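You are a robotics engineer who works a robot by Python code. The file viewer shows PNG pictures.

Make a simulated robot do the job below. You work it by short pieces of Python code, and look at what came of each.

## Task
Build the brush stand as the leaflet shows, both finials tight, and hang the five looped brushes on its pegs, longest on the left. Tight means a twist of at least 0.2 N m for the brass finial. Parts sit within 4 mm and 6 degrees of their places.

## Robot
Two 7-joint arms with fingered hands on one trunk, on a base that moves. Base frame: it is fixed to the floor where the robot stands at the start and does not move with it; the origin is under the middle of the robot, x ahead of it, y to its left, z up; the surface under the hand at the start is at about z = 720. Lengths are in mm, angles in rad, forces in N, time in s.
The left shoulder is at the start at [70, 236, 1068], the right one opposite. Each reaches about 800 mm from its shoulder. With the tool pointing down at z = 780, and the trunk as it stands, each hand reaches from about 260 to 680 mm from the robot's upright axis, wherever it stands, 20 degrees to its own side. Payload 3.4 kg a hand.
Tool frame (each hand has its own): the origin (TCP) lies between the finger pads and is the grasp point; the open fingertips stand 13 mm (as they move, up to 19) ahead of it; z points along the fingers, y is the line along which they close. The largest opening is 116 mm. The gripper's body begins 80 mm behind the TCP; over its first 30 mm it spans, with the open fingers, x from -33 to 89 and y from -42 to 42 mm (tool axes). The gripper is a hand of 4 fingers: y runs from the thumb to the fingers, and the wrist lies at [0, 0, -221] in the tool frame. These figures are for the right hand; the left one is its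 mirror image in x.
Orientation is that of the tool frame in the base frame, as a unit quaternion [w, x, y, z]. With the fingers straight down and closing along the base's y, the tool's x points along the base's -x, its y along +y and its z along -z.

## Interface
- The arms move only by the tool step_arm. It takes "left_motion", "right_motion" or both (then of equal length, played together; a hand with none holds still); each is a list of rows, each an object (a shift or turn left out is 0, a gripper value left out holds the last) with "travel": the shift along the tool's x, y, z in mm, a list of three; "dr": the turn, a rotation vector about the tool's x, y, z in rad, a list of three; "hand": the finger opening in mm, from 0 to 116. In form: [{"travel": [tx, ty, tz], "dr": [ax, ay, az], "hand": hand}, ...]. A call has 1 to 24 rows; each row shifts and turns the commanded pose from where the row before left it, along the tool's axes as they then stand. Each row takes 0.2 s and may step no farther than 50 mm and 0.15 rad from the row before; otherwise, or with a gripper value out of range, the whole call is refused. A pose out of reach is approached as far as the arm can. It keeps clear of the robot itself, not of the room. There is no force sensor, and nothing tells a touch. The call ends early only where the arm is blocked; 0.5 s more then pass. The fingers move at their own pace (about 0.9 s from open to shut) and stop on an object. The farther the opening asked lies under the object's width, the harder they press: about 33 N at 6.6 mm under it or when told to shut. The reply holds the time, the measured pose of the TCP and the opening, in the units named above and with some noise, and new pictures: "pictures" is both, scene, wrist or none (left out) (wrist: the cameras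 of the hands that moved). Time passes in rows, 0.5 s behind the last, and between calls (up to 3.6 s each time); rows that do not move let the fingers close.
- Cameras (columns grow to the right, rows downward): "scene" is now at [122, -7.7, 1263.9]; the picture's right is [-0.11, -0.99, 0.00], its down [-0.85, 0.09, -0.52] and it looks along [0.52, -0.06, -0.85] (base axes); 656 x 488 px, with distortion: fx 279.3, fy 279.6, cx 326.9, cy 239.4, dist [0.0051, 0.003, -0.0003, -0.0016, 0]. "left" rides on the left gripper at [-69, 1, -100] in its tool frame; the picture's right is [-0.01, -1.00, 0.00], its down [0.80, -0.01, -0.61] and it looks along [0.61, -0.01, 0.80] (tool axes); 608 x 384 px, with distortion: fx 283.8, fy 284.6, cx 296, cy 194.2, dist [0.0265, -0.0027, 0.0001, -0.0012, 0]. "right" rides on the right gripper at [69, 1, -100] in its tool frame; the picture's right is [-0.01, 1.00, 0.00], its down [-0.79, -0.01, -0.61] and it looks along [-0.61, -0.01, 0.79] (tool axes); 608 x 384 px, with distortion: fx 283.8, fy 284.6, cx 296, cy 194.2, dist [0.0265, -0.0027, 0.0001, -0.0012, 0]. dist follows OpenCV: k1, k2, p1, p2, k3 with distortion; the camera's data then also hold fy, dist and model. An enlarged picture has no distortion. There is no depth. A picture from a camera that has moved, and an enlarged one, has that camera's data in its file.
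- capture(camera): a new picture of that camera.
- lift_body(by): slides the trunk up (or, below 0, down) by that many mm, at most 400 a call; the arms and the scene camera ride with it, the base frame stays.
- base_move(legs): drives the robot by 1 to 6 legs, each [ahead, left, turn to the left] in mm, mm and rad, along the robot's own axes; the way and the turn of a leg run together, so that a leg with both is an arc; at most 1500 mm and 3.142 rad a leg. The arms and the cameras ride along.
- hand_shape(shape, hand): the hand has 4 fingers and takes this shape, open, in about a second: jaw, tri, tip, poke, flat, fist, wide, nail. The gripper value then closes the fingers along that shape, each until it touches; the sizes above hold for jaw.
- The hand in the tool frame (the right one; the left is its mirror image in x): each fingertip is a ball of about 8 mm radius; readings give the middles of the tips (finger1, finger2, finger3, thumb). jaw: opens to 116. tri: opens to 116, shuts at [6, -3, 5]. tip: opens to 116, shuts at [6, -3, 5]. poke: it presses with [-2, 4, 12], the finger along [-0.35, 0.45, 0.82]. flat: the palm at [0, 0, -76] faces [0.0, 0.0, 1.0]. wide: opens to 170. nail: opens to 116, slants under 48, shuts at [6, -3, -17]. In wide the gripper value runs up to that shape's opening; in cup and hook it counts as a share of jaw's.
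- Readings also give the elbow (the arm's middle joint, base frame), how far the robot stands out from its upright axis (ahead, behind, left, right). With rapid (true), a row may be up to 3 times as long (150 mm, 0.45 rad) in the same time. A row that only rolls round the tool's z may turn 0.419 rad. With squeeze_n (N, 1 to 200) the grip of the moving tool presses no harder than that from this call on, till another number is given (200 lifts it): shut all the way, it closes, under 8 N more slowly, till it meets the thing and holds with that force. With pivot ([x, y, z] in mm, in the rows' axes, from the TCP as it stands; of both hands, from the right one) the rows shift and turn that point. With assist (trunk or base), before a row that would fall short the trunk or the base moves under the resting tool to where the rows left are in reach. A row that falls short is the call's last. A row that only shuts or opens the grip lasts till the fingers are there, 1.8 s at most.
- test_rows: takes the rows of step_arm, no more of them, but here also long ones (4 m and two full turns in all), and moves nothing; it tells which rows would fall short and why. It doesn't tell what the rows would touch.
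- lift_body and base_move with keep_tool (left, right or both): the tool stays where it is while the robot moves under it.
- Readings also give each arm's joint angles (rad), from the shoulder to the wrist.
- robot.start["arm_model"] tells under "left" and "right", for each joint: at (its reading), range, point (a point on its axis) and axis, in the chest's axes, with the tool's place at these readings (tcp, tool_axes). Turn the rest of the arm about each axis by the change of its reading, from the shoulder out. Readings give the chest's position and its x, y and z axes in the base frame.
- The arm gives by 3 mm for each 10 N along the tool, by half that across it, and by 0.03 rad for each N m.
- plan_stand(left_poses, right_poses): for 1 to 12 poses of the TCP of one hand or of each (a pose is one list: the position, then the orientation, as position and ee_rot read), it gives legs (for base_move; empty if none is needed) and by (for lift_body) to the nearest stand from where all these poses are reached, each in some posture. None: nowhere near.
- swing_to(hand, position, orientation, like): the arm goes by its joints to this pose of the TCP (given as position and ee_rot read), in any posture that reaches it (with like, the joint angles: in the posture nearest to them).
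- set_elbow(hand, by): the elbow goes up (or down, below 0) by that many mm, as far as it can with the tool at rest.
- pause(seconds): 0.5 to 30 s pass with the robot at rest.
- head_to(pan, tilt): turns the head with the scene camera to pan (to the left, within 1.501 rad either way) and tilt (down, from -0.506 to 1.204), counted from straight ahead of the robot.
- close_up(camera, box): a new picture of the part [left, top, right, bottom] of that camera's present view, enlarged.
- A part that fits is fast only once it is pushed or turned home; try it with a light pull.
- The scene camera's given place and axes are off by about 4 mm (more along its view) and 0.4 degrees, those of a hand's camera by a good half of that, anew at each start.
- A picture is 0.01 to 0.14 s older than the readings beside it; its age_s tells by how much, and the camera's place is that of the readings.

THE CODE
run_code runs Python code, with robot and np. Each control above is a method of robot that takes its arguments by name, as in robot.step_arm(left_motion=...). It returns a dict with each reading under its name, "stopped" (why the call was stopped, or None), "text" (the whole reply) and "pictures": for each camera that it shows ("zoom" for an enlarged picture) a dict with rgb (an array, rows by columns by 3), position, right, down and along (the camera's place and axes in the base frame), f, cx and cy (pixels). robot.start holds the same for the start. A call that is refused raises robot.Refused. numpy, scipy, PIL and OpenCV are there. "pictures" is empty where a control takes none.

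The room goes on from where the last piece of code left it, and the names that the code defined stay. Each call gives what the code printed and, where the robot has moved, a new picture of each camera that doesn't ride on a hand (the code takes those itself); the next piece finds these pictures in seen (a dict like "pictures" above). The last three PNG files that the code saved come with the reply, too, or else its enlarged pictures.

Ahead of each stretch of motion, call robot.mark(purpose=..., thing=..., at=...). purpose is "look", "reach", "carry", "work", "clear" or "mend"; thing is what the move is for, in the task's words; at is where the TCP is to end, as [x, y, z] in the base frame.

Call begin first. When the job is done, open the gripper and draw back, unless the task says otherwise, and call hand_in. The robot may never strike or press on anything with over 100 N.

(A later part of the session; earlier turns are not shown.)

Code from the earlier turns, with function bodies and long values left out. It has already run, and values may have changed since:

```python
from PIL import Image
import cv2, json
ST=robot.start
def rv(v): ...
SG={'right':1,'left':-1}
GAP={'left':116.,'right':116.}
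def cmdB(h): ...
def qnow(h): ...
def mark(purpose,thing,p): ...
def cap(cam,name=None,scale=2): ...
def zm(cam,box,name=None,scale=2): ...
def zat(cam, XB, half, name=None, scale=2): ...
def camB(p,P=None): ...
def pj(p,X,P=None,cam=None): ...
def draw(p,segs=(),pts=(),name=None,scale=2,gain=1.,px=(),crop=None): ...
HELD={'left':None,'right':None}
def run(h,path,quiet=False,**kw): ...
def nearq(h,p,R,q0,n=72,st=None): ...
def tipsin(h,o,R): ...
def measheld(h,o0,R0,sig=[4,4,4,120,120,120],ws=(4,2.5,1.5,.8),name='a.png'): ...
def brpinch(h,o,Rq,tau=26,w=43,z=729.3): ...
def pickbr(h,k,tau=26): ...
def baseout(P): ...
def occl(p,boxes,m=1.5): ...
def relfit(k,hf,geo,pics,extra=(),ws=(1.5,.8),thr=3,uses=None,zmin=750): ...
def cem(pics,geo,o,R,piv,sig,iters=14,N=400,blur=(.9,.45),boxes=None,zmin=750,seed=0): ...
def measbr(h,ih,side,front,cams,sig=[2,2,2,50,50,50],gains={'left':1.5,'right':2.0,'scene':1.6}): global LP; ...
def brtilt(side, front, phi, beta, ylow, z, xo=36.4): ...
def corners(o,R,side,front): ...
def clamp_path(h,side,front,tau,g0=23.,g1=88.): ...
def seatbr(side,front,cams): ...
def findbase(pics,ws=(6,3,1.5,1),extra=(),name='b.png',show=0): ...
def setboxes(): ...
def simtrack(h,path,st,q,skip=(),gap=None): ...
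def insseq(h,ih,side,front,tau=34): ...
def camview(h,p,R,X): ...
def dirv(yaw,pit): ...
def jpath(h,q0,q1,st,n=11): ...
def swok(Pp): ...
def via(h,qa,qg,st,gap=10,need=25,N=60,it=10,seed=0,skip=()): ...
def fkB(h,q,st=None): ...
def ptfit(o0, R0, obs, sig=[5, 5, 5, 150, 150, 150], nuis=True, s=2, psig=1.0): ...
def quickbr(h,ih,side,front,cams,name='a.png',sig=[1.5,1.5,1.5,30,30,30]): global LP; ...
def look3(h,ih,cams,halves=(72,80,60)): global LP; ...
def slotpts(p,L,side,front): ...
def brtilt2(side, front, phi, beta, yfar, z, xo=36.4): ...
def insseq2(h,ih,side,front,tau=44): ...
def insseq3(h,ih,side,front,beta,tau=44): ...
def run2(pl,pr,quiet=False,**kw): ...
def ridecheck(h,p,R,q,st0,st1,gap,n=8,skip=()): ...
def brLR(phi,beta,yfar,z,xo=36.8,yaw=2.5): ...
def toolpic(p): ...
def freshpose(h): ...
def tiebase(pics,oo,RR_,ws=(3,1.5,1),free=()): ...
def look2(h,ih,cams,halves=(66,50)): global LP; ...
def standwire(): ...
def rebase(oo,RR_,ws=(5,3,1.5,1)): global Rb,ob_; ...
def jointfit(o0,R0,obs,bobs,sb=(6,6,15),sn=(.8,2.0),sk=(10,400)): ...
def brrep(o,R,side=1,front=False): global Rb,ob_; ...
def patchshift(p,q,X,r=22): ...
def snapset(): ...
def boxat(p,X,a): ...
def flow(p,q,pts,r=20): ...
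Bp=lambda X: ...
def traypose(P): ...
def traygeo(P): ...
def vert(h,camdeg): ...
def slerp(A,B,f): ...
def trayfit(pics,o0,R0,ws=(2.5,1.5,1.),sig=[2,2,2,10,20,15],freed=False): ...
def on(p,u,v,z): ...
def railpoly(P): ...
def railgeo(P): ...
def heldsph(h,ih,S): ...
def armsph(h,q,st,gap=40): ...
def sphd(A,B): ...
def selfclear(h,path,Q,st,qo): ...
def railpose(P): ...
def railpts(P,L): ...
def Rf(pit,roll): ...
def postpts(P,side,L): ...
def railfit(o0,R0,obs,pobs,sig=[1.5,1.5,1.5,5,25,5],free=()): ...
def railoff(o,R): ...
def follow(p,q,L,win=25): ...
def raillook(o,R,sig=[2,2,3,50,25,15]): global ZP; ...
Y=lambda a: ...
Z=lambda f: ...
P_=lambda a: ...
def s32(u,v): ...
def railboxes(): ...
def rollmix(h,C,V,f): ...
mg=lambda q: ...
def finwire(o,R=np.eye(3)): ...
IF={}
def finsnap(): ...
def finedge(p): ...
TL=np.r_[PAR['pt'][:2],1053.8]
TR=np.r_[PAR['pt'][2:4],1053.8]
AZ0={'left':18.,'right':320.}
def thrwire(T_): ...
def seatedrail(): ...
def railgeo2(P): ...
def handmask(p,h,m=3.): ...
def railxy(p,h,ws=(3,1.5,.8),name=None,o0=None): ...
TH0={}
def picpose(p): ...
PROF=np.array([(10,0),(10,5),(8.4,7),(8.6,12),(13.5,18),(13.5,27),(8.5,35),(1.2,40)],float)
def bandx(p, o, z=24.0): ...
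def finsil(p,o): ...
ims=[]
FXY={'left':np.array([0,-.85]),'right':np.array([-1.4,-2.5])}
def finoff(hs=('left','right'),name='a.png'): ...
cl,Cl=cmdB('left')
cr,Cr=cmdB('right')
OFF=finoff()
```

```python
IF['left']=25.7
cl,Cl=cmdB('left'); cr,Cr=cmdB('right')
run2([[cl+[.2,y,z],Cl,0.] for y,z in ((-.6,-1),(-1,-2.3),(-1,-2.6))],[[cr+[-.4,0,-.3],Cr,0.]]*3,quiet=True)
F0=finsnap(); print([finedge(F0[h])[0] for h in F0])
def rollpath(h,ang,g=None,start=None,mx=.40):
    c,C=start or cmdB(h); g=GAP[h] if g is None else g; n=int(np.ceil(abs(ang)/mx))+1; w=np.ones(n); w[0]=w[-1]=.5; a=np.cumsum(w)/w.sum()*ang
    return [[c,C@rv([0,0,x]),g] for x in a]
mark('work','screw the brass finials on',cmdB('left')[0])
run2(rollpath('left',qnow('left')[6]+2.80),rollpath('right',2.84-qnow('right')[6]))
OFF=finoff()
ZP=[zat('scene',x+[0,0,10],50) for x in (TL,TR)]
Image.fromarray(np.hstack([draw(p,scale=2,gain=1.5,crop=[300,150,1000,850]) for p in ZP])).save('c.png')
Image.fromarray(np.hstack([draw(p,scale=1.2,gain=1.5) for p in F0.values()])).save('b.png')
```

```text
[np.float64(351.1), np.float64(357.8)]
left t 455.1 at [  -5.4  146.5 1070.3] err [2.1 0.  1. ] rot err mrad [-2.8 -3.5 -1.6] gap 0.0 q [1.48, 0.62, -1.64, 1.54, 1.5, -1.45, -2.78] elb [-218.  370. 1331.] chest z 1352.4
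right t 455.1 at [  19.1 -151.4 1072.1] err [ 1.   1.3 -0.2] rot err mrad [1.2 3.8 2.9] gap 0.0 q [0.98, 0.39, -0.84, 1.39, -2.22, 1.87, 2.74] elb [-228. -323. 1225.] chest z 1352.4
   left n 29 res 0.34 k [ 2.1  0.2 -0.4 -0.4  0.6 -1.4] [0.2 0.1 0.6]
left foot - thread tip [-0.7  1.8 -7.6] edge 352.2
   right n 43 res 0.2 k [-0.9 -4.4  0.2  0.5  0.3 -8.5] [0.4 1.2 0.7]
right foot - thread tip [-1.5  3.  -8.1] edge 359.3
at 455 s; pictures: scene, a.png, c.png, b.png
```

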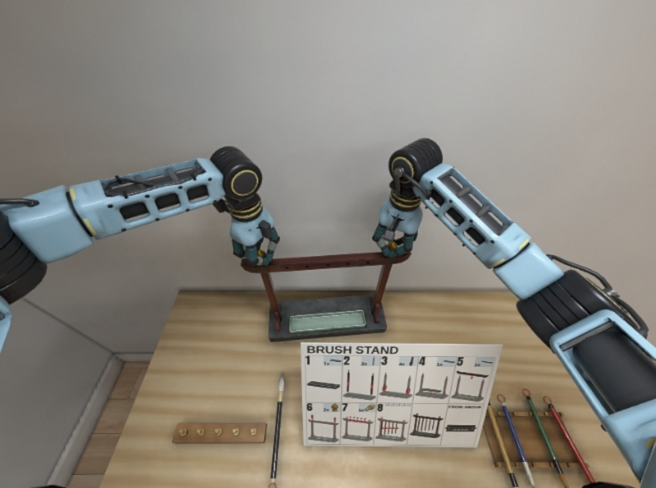

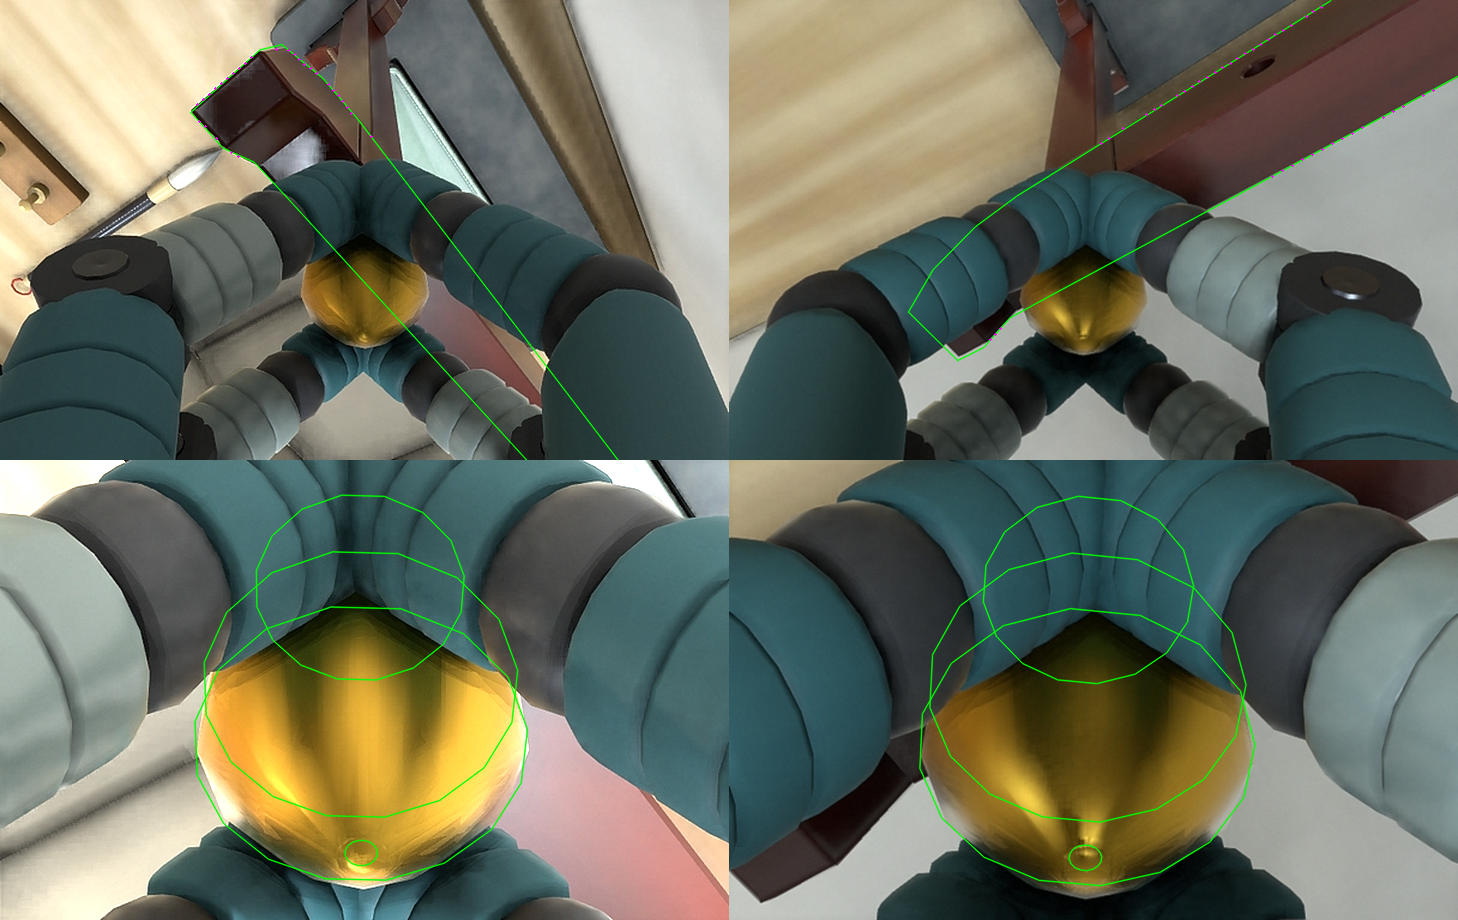

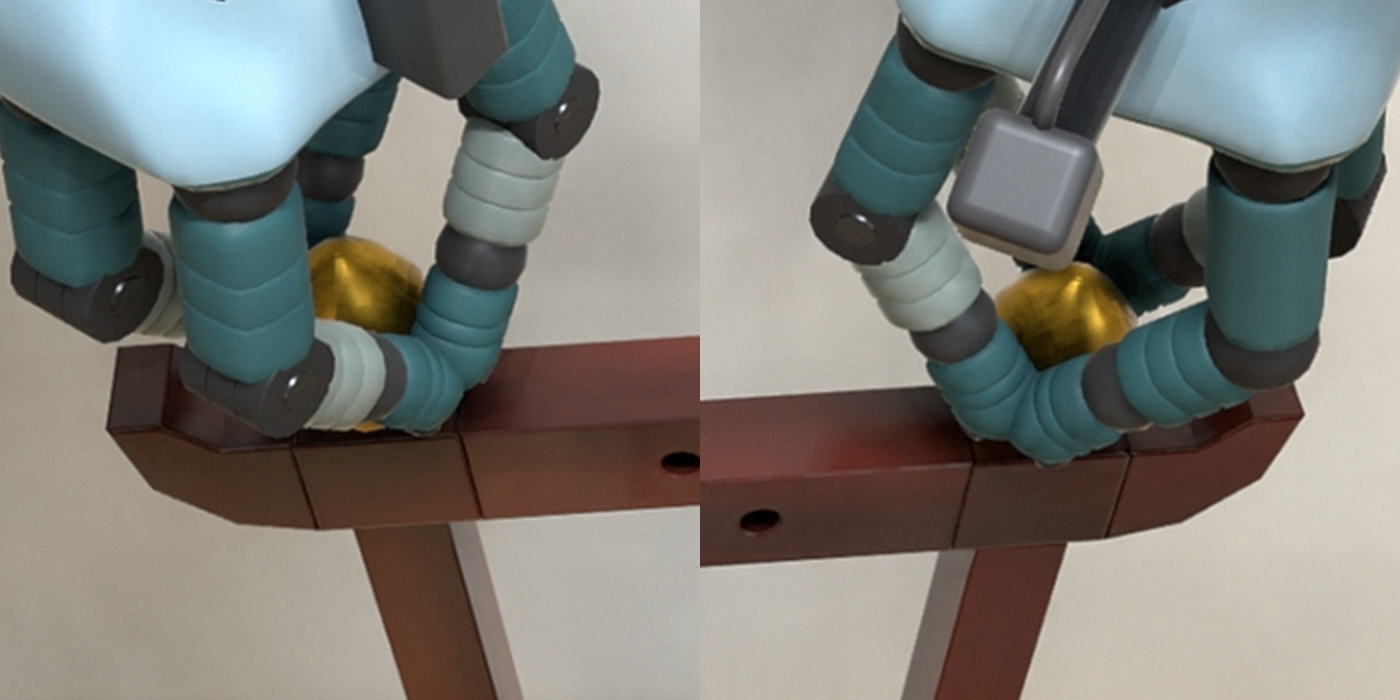

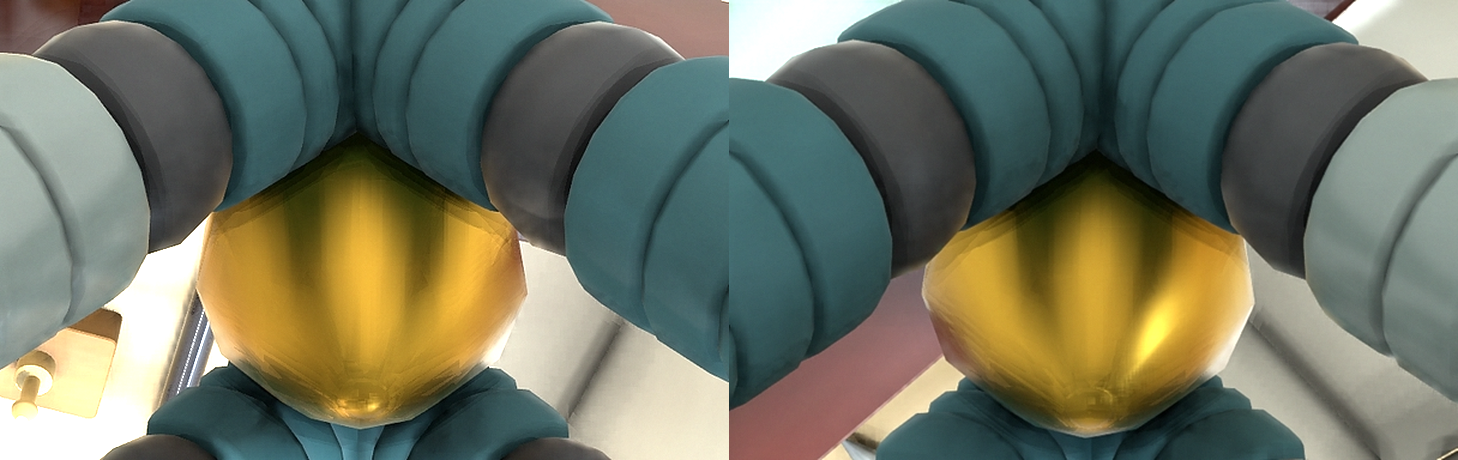

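```python
def backpaths(hs,g=22.):
    P={}
    for h in hs:
        c,C=cmdB(h); az=np.degrees(np.arctan2(*(SG[h]*C[:2,0])[::-1])); ang=np.radians((AZ0[h]-az)%360)
        P[h]=[[c,C,g]]+rollpath(h,-ang,g)
    return P
P2=backpaths(('left','right')); print([len(P2[h]) for h in P2]); HELD['left']=HELD['right']=None
run2(P2['left'],P2['right'])
def finscene(name='c.png'):
    ZP=[zat('scene',x+[0,0,5],50) for x in (TL,TR)]
    Image.fromarray(np.hstack([draw(p,scale=3,gain=1.6,crop=[634,350,1334,1050]) for p in ZP])).save(name); return ZP
ZF=[finscene()]
FH={h:zat(h,TH0[h]+[0,0,8],45) for h in TH0}
Image.fromarray(np.hstack([draw(p,scale=1.5,gain=1.4,crop=[130,0,780,576]) for h,p in FH.items()])).save('a.png')
```

```text
[16, 10]
left t 459.4 at [  -5.2  148.4 1068.9] err [ 2.3  1.9 -0.4] rot err mrad [-4.4  3.6 -3.5] gap 21.4 q [1.4, 0.62, -1.52, 1.52, 1.43, -1.52, 2.79] elb [-219.  366. 1312.] chest z 1352.1
right t 459.4 at [  18.  -151.8 1070.7] err [-0.   0.8 -1.6] rot err mrad [-4.5 -0.2 -2.6] gap 20.9 q [1.18, 0.51, -1.18, 1.4, -1.94, 1.7, -0.07] elb [-214. -348. 1266.] chest z 1352.1
at 459 s; pictures: scene, c.png, a.png
```

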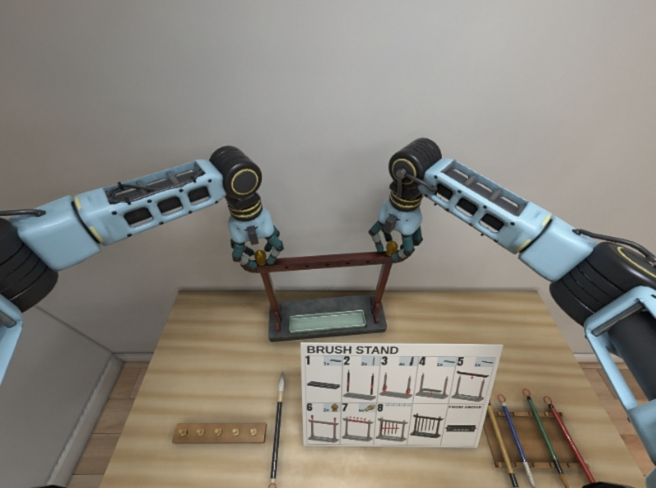

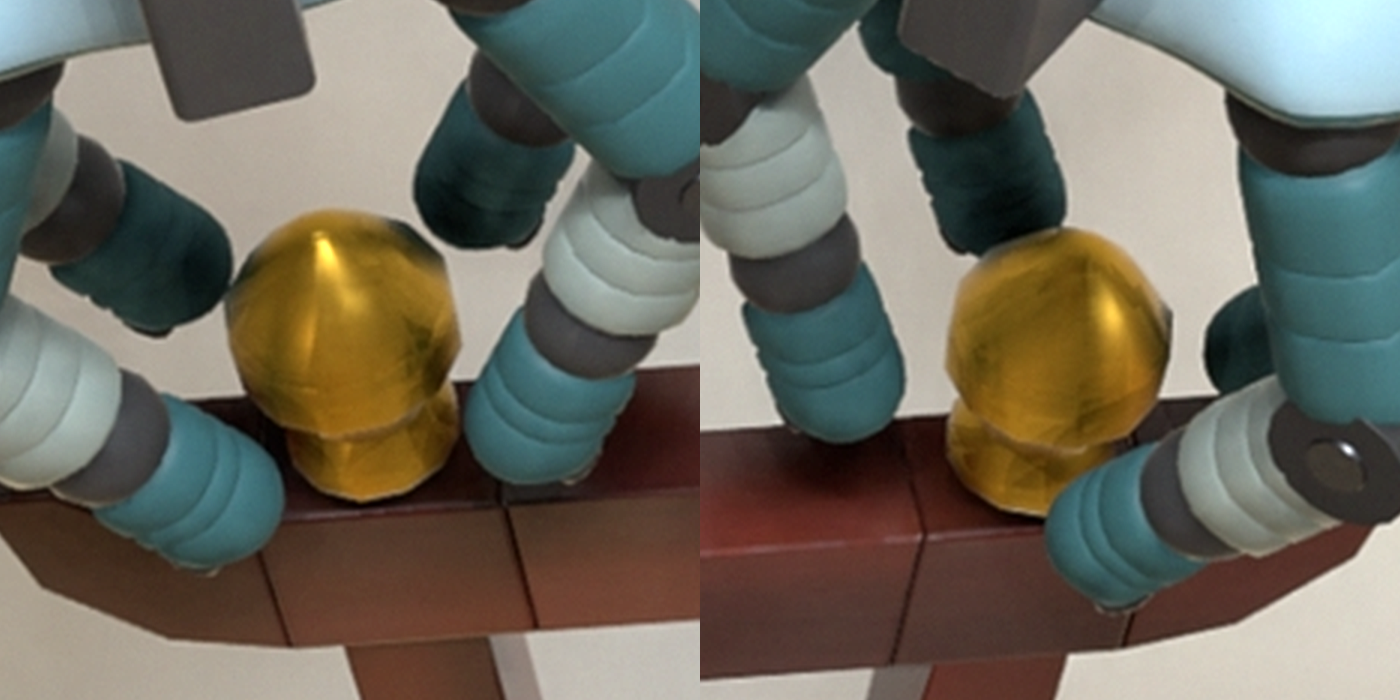

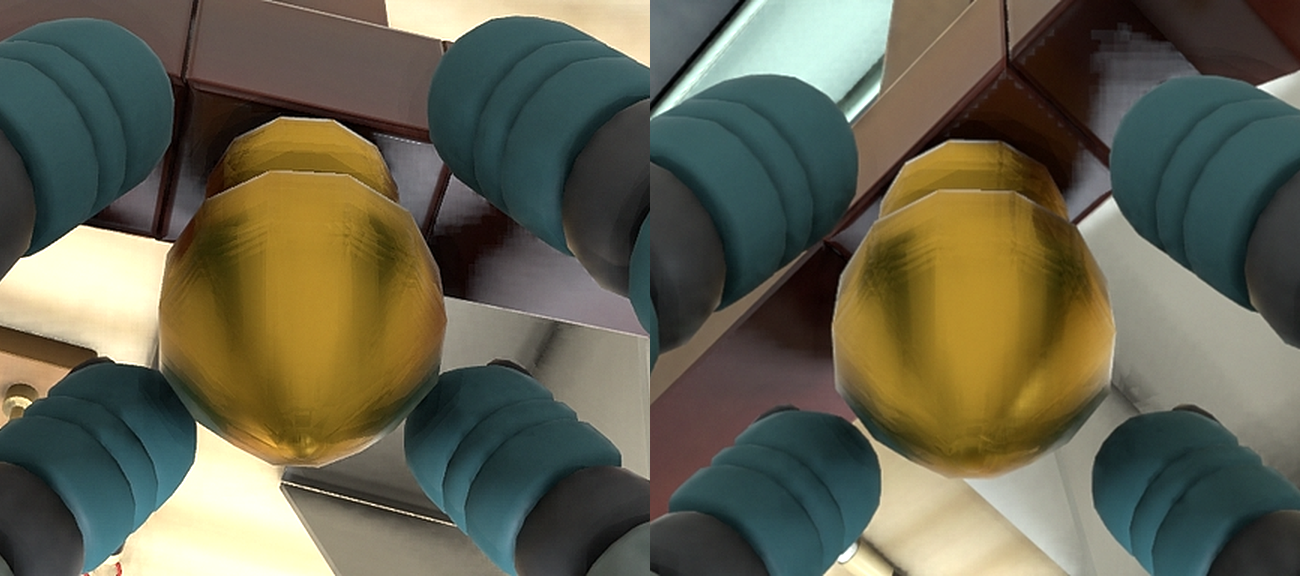

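```python
def both(P,**kw):
    if len(P)==2: run2(P['left'],P['right'],**kw)
    else: (h,p),=P.items(); run(h,p,**kw)
ANG={'left':5.58,'right':2.92}
def finsil2(p):
    im=cv2.GaussianBlur(p['rgb'].astype(np.float32),(0,0),1.); return draw(p,scale=1.1,gain=1.5,crop=[130,100,540,422])
def cycle(hs,dxy={},back=True,sq=25):
    P={}
    for h in hs: c,C=cmdB(h); c=c+dxy.get(h,0); P[h]=[[c,C,8.],[c,C,0.]]
    both(P,quiet=True,squeeze_n=sq); A={h:zm(h,[226,125,366,213]) for h in hs}
    both({h:rollpath(h,ANG[h]) for h in hs}); B={h:zm(h,[226,125,366,213]) for h in hs}
    print([(h,finedge(A[h])[0],finedge(B[h])[0],ST[h+'_fingertips']) for h in hs])
    Image.fromarray(np.vstack([np.hstack([finsil2(A[h]),finsil2(B[h])]) for h in hs])).save('a.png')
    if back: both(backpaths(hs),quiet=True); ZF.append(finscene())
cycle(('left','right'),{'left':np.array([-.8,-.5,.5]),'right':np.array([0,0,-.5])})
```

```text
left t 465.0 at [  -7.7  147.4 1069.9] err [0.6 1.4 0.1] rot err mrad [-3.6 -1.7 -3.4] gap 0.2 q [1.49, 0.62, -1.64, 1.55, 1.5, -1.44, -2.77] elb [-215.  371. 1332.] chest z 1353.6
right t 465.0 at [  19.7 -150.6 1069.8] err [ 1.6  2.  -2. ] rot err mrad [-1.9  0.6  3.9] gap 0.0 q [0.97, 0.4, -0.85, 1.39, -2.22, 1.86, 2.74] elb [-227. -326. 1222.] chest z 1353.6
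[('left', np.float64(353.6), np.float64(354.2), [[-19.2, 6.5, 3.0], [18.8, 5.3, 3.1], [19.2, -5.1, 2.6], [-18.6, -2.9, 2.5]]), ('right', np.float64(364.3), np.float64(370.9), [[19.8, 6.4, 4.3], [-18.8, 5.9, 4.7], [-18.4, -4.3, 2.9], [19.3, -2.1, 2.3]])]
at 470 s; pictures: scene, a.png, c.png
```

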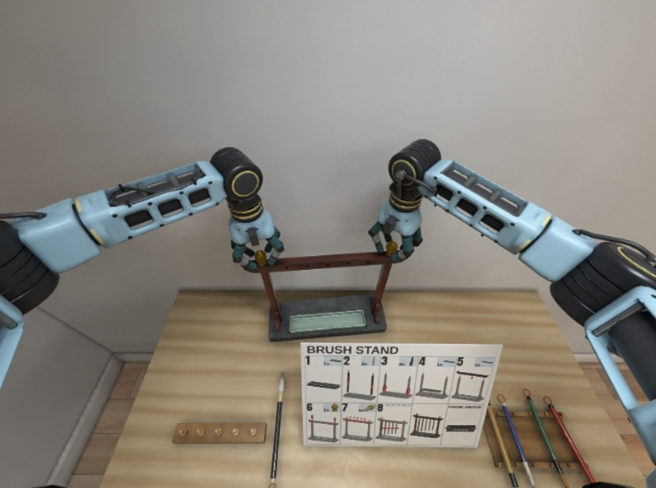

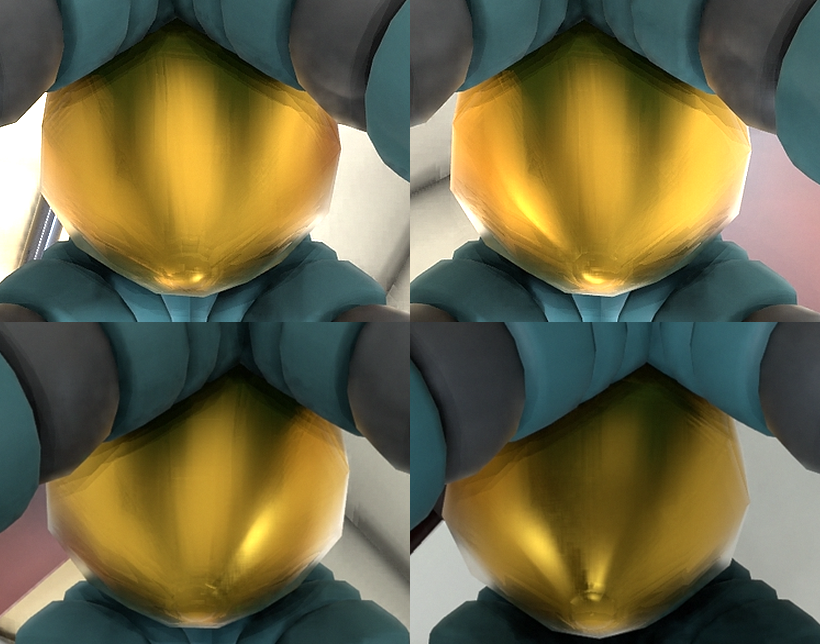

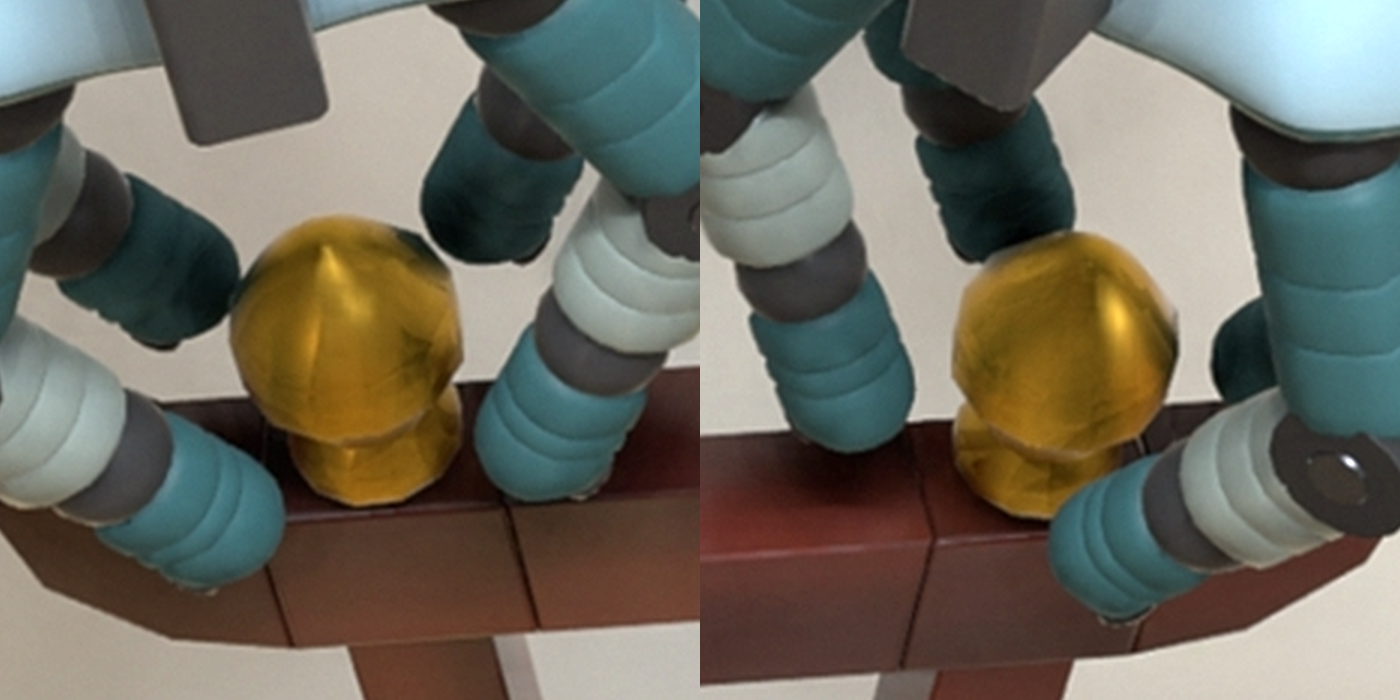

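```python
cycle(('left','right'),{'right':np.array([0,-.8,1.])})
```

```text
left t 476.0 at [  -6.4  148.  1068.6] err [ 1.9  1.9 -1.2] rot err mrad [-3.5  2.7 -6.2] gap 0.1 q [1.49, 0.62, -1.65, 1.54, 1.51, -1.44, -2.78] elb [-215.  373. 1334.] chest z 1351.6
right t 476.0 at [  17.2 -152.5 1070.2] err [-0.8  0.9 -2.6] rot err mrad [-2.5 -1.3  1.9] gap 0.0 q [0.98, 0.4, -0.85, 1.41, -2.22, 1.87, 2.75] elb [-227. -324. 1221.] chest z 1351.6
[('left', np.float64(357.4), np.float64(353.6), [[-19.8, 5.9, 4.6], [19.7, 5.5, 3.8], [18.9, -4.6, 4.1], [-19.4, -4.1, 4.7]]), ('right', np.float64(365.2), np.float64(364.3), [[18.9, 5.1, 5.2], [-19.2, 4.2, 3.7], [-19.2, -6.1, 3.7], [19.4, -3.3, 3.4]])]
at 481 s; pictures: scene, a.png, c.png
```

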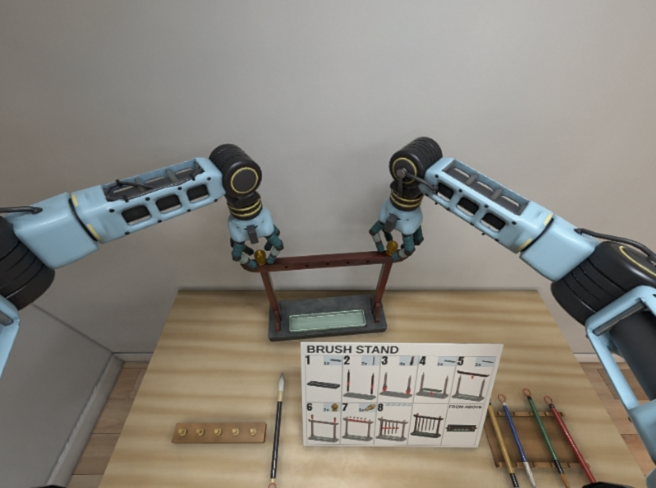

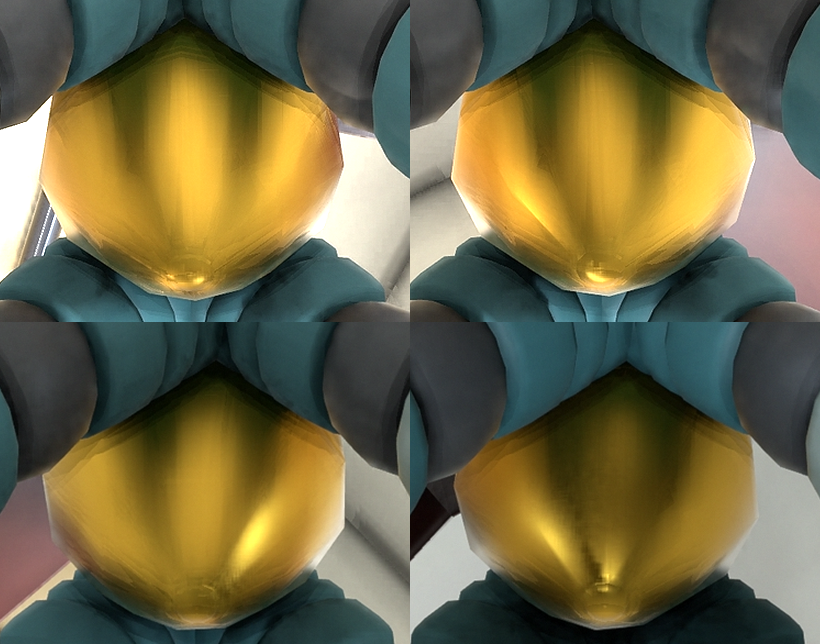

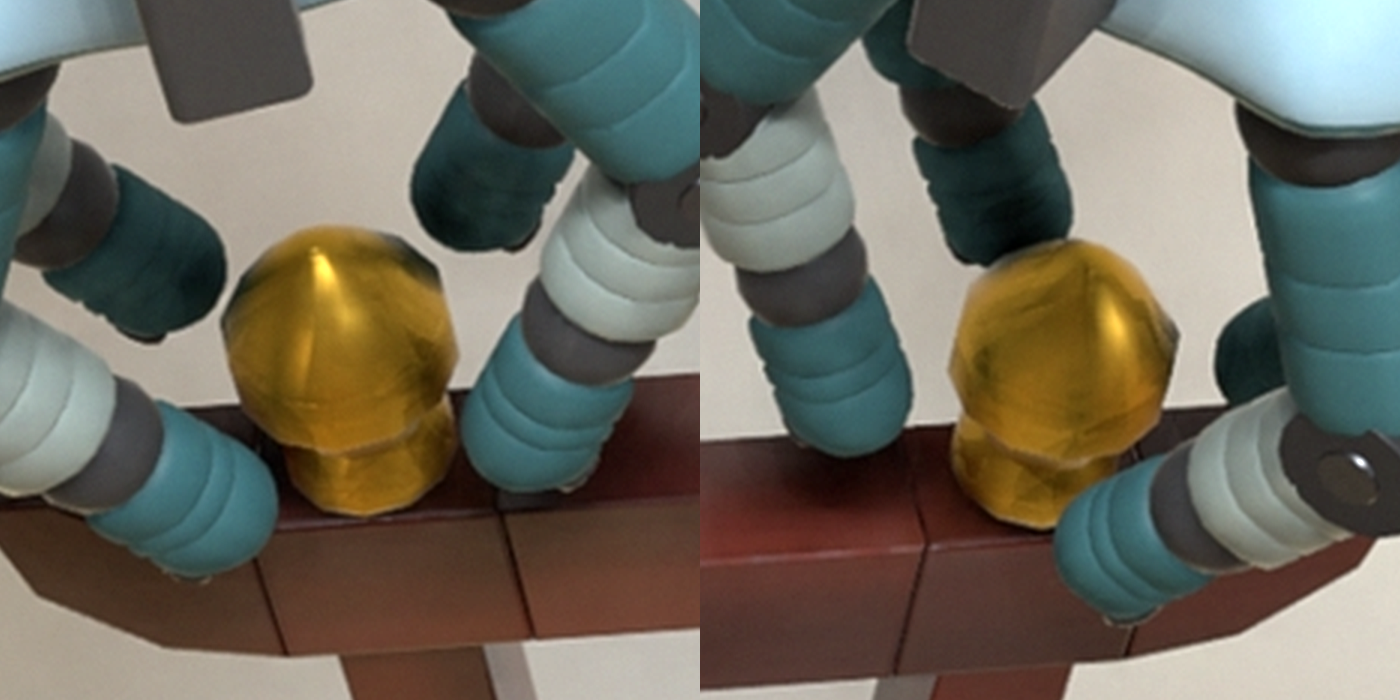

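```python
cycle(('left','right'),{'left':np.array([-.5,-.3,-.5])})
```

```text
left t 486.2 at [  -6.1  147.  1068.5] err [ 2.6  1.3 -0.8] rot err mrad [-2.7  0.9 -6.2] gap 0.2 q [1.48, 0.62, -1.64, 1.53, 1.5, -1.45, -2.78] elb [-215.  369. 1328.] chest z 1353.7
right t 486.2 at [  18.3 -152.8 1070. ] err [ 0.3  0.7 -2.8] rot err mrad [1.2 3.8 7.9] gap 0.0 q [0.98, 0.4, -0.85, 1.4, -2.21, 1.86, 2.74] elb [-226. -325. 1224.] chest z 1353.7
[('left', np.float64(342.3), np.float64(333.5), [[-18.5, 6.5, 3.0], [19.3, 4.1, 4.4], [19.5, -4.9, 3.5], [-19.7, -3.6, 2.7]]), ('right', np.float64(352.9), np.float64(360.1), [[19.5, 4.6, 4.7], [-19.1, 5.4, 3.6], [-19.7, -4.7, 3.6], [18.8, -4.2, 2.7]])]
at 491 s; pictures: scene, a.png, c.png
```

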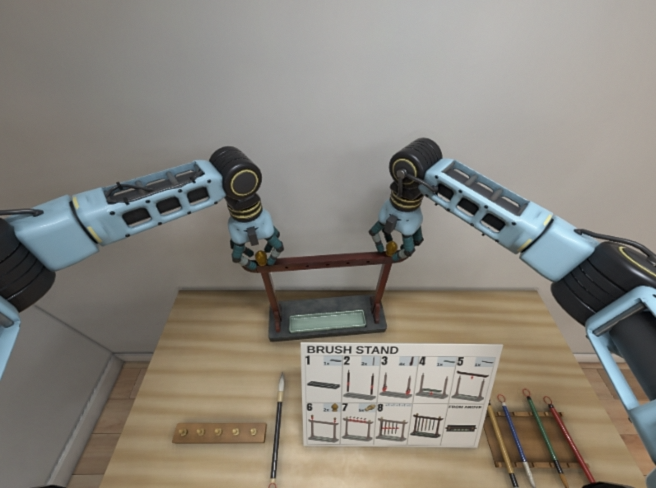

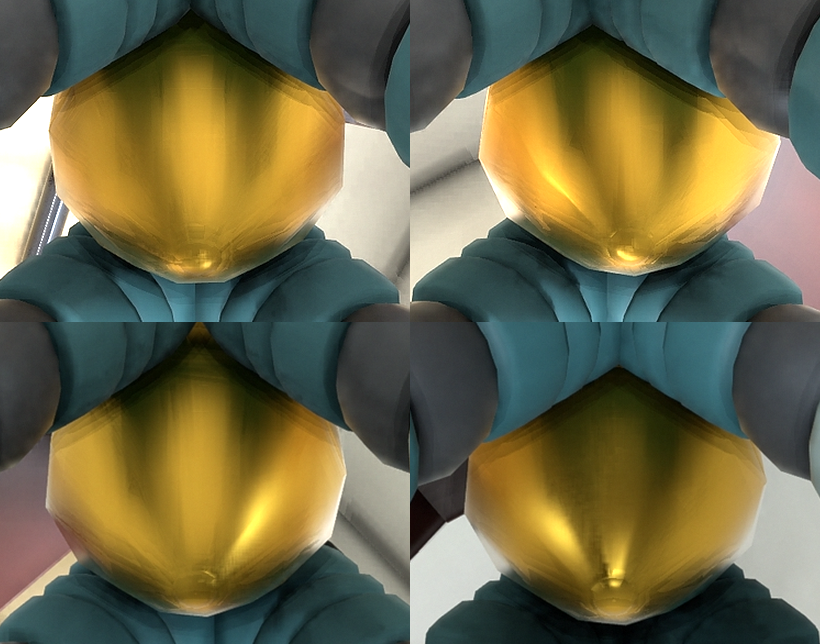

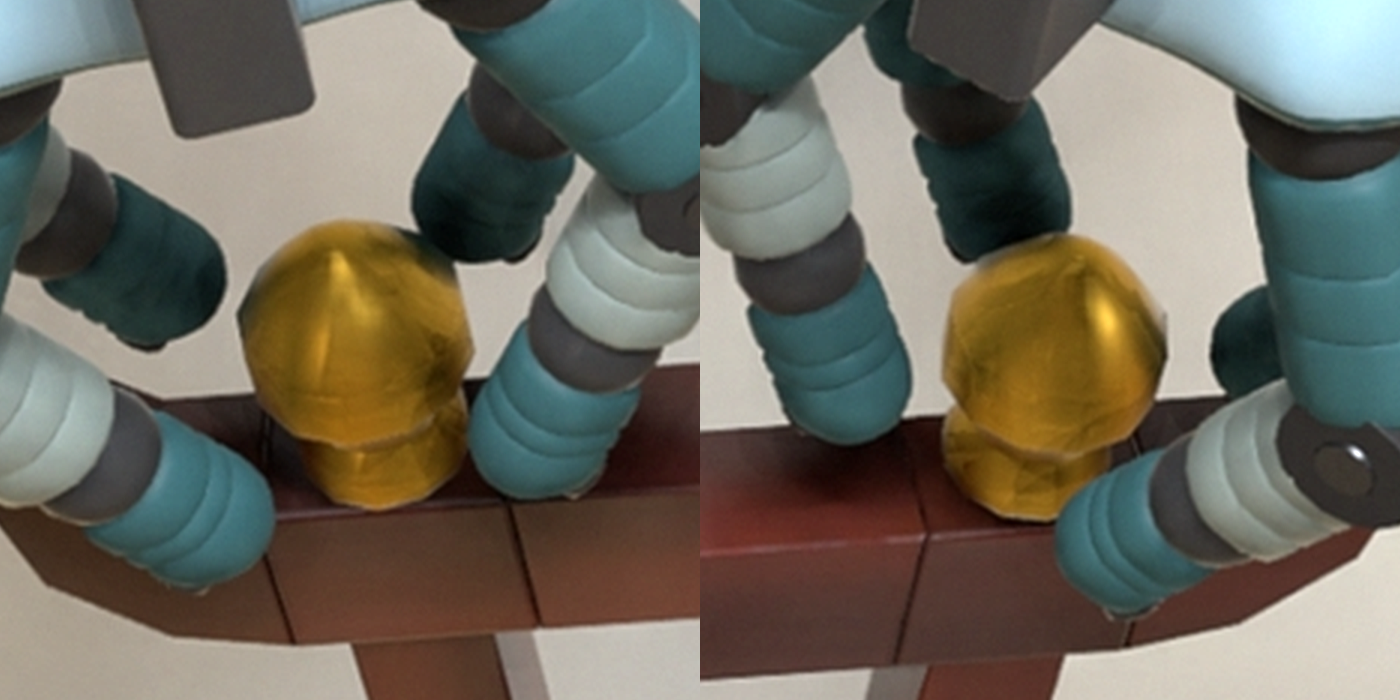

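```python
cycle(('right',)); Image.open('a.png').save('b.png'); cycle(('right',))
Image.fromarray(np.hstack([draw(z[1],scale=3,gain=1.6,crop=[734,500,1234,1050]) for z in ZF[-3:]])).save('c.png')
```

```text
right t 494.6 at [  18.7 -152.7 1071.9] err [ 0.7  0.7 -0.9] rot err mrad [-0.7  4.4  1.9] gap 0.0 q [0.99, 0.41, -0.87, 1.4, -2.19, 1.86, 2.75] elb [-227. -327. 1226.] chest z 1353.6
[('right', np.float64(349.4), np.float64(351.8), [[19.0, 5.6, 3.6], [-18.7, 5.0, 4.6], [-19.0, -5.5, 4.0], [18.6, -4.2, 4.1]])]
right t 501.5 at [  18.4 -152.3 1070.8] err [ 0.3  1.2 -2. ] rot err mrad [-1.3  2.5  1.9] gap 0.1 q [0.99, 0.42, -0.88, 1.4, -2.18, 1.85, 2.76] elb [-226. -330. 1228.] chest z 1352.8
[('right', np.float64(348.5), np.float64(352.1), [[18.9, 5.2, 4.4], [-19.0, 4.9, 4.2], [-19.3, -5.2, 3.7], [18.8, -5.7, 3.1]])]
at 505 s; pictures: scene, b.png, a.png, c.png
```

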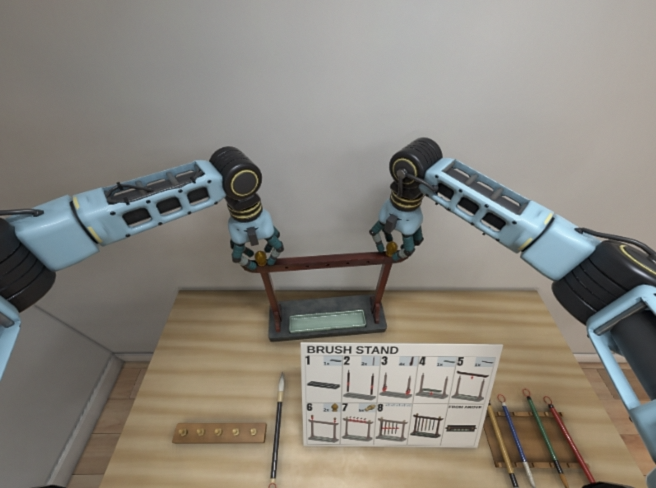

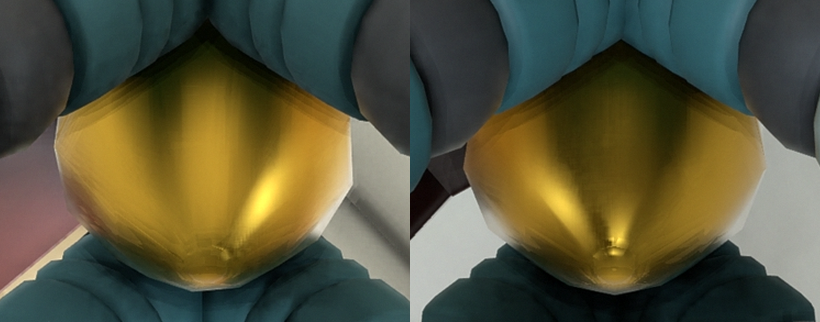

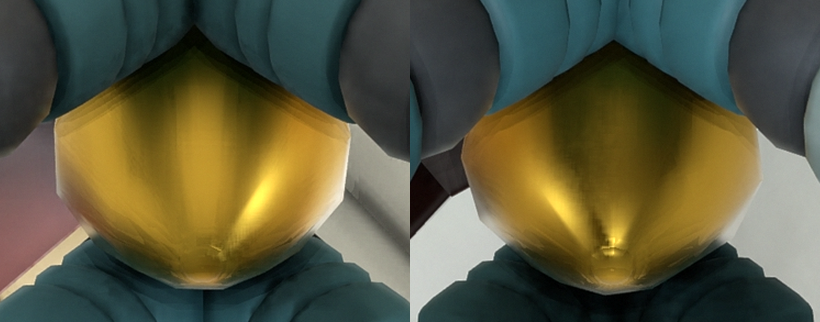

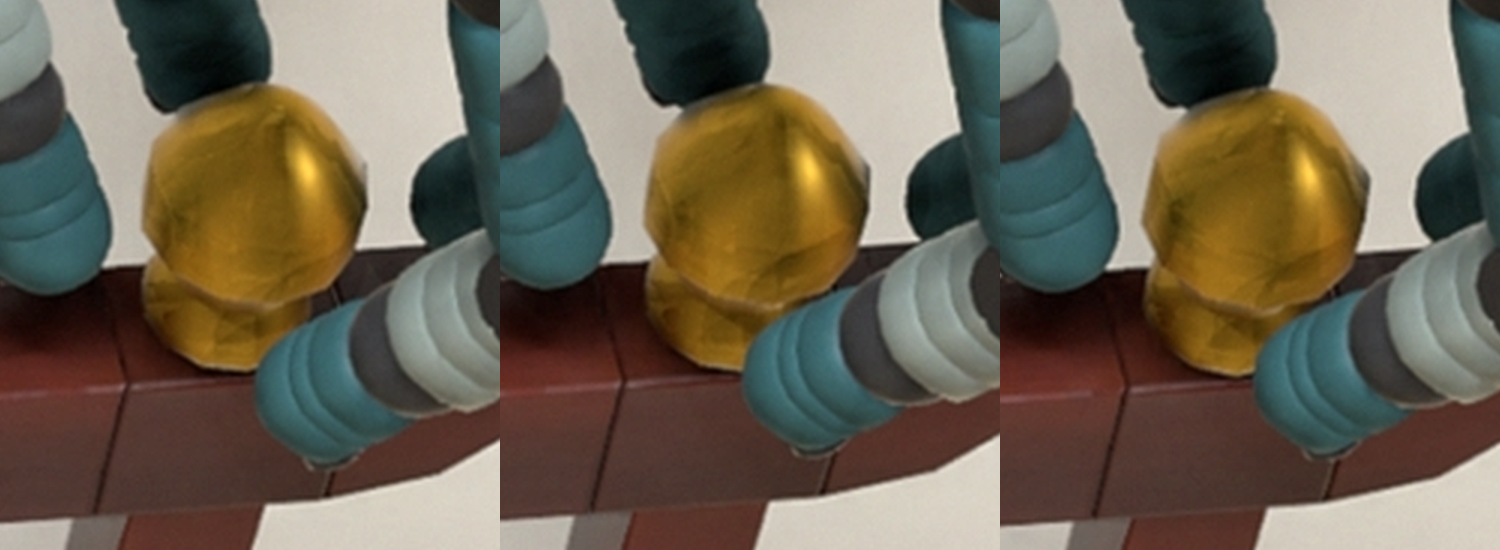

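```python
import inspect
print(FXY,IF,AZ0,ANG,TL,TR,TH0)
ZF.append(finscene('c.png'))
pl=cap('left'); pr=cap('right')
Image.fromarray(np.hstack([draw(pl,scale=1.5),draw(pr,scale=1.5)])).save('a.png')
ps=cap('scene'); Image.fromarray(draw(ps,scale=2)).save('b.png')
```

```text
{'left': array([ 0. , -0.8]), 'right': array([-1.4, -2.5])} {'left': 25.7, 'right': np.float64(25.899999999999977)} {'left': 18.0, 'right': 320.0} {'left': 5.58, 'right': 2.92} [  -7.9  146.4 1053.8] [  20.8 -152.8 1053.8] {'left': array([  -6.7,  144.6, 1053.8]), 'right': array([  20.2, -152.5, 1053.8])}
at 505 s; pictures: c.png, a.png, b.png
```

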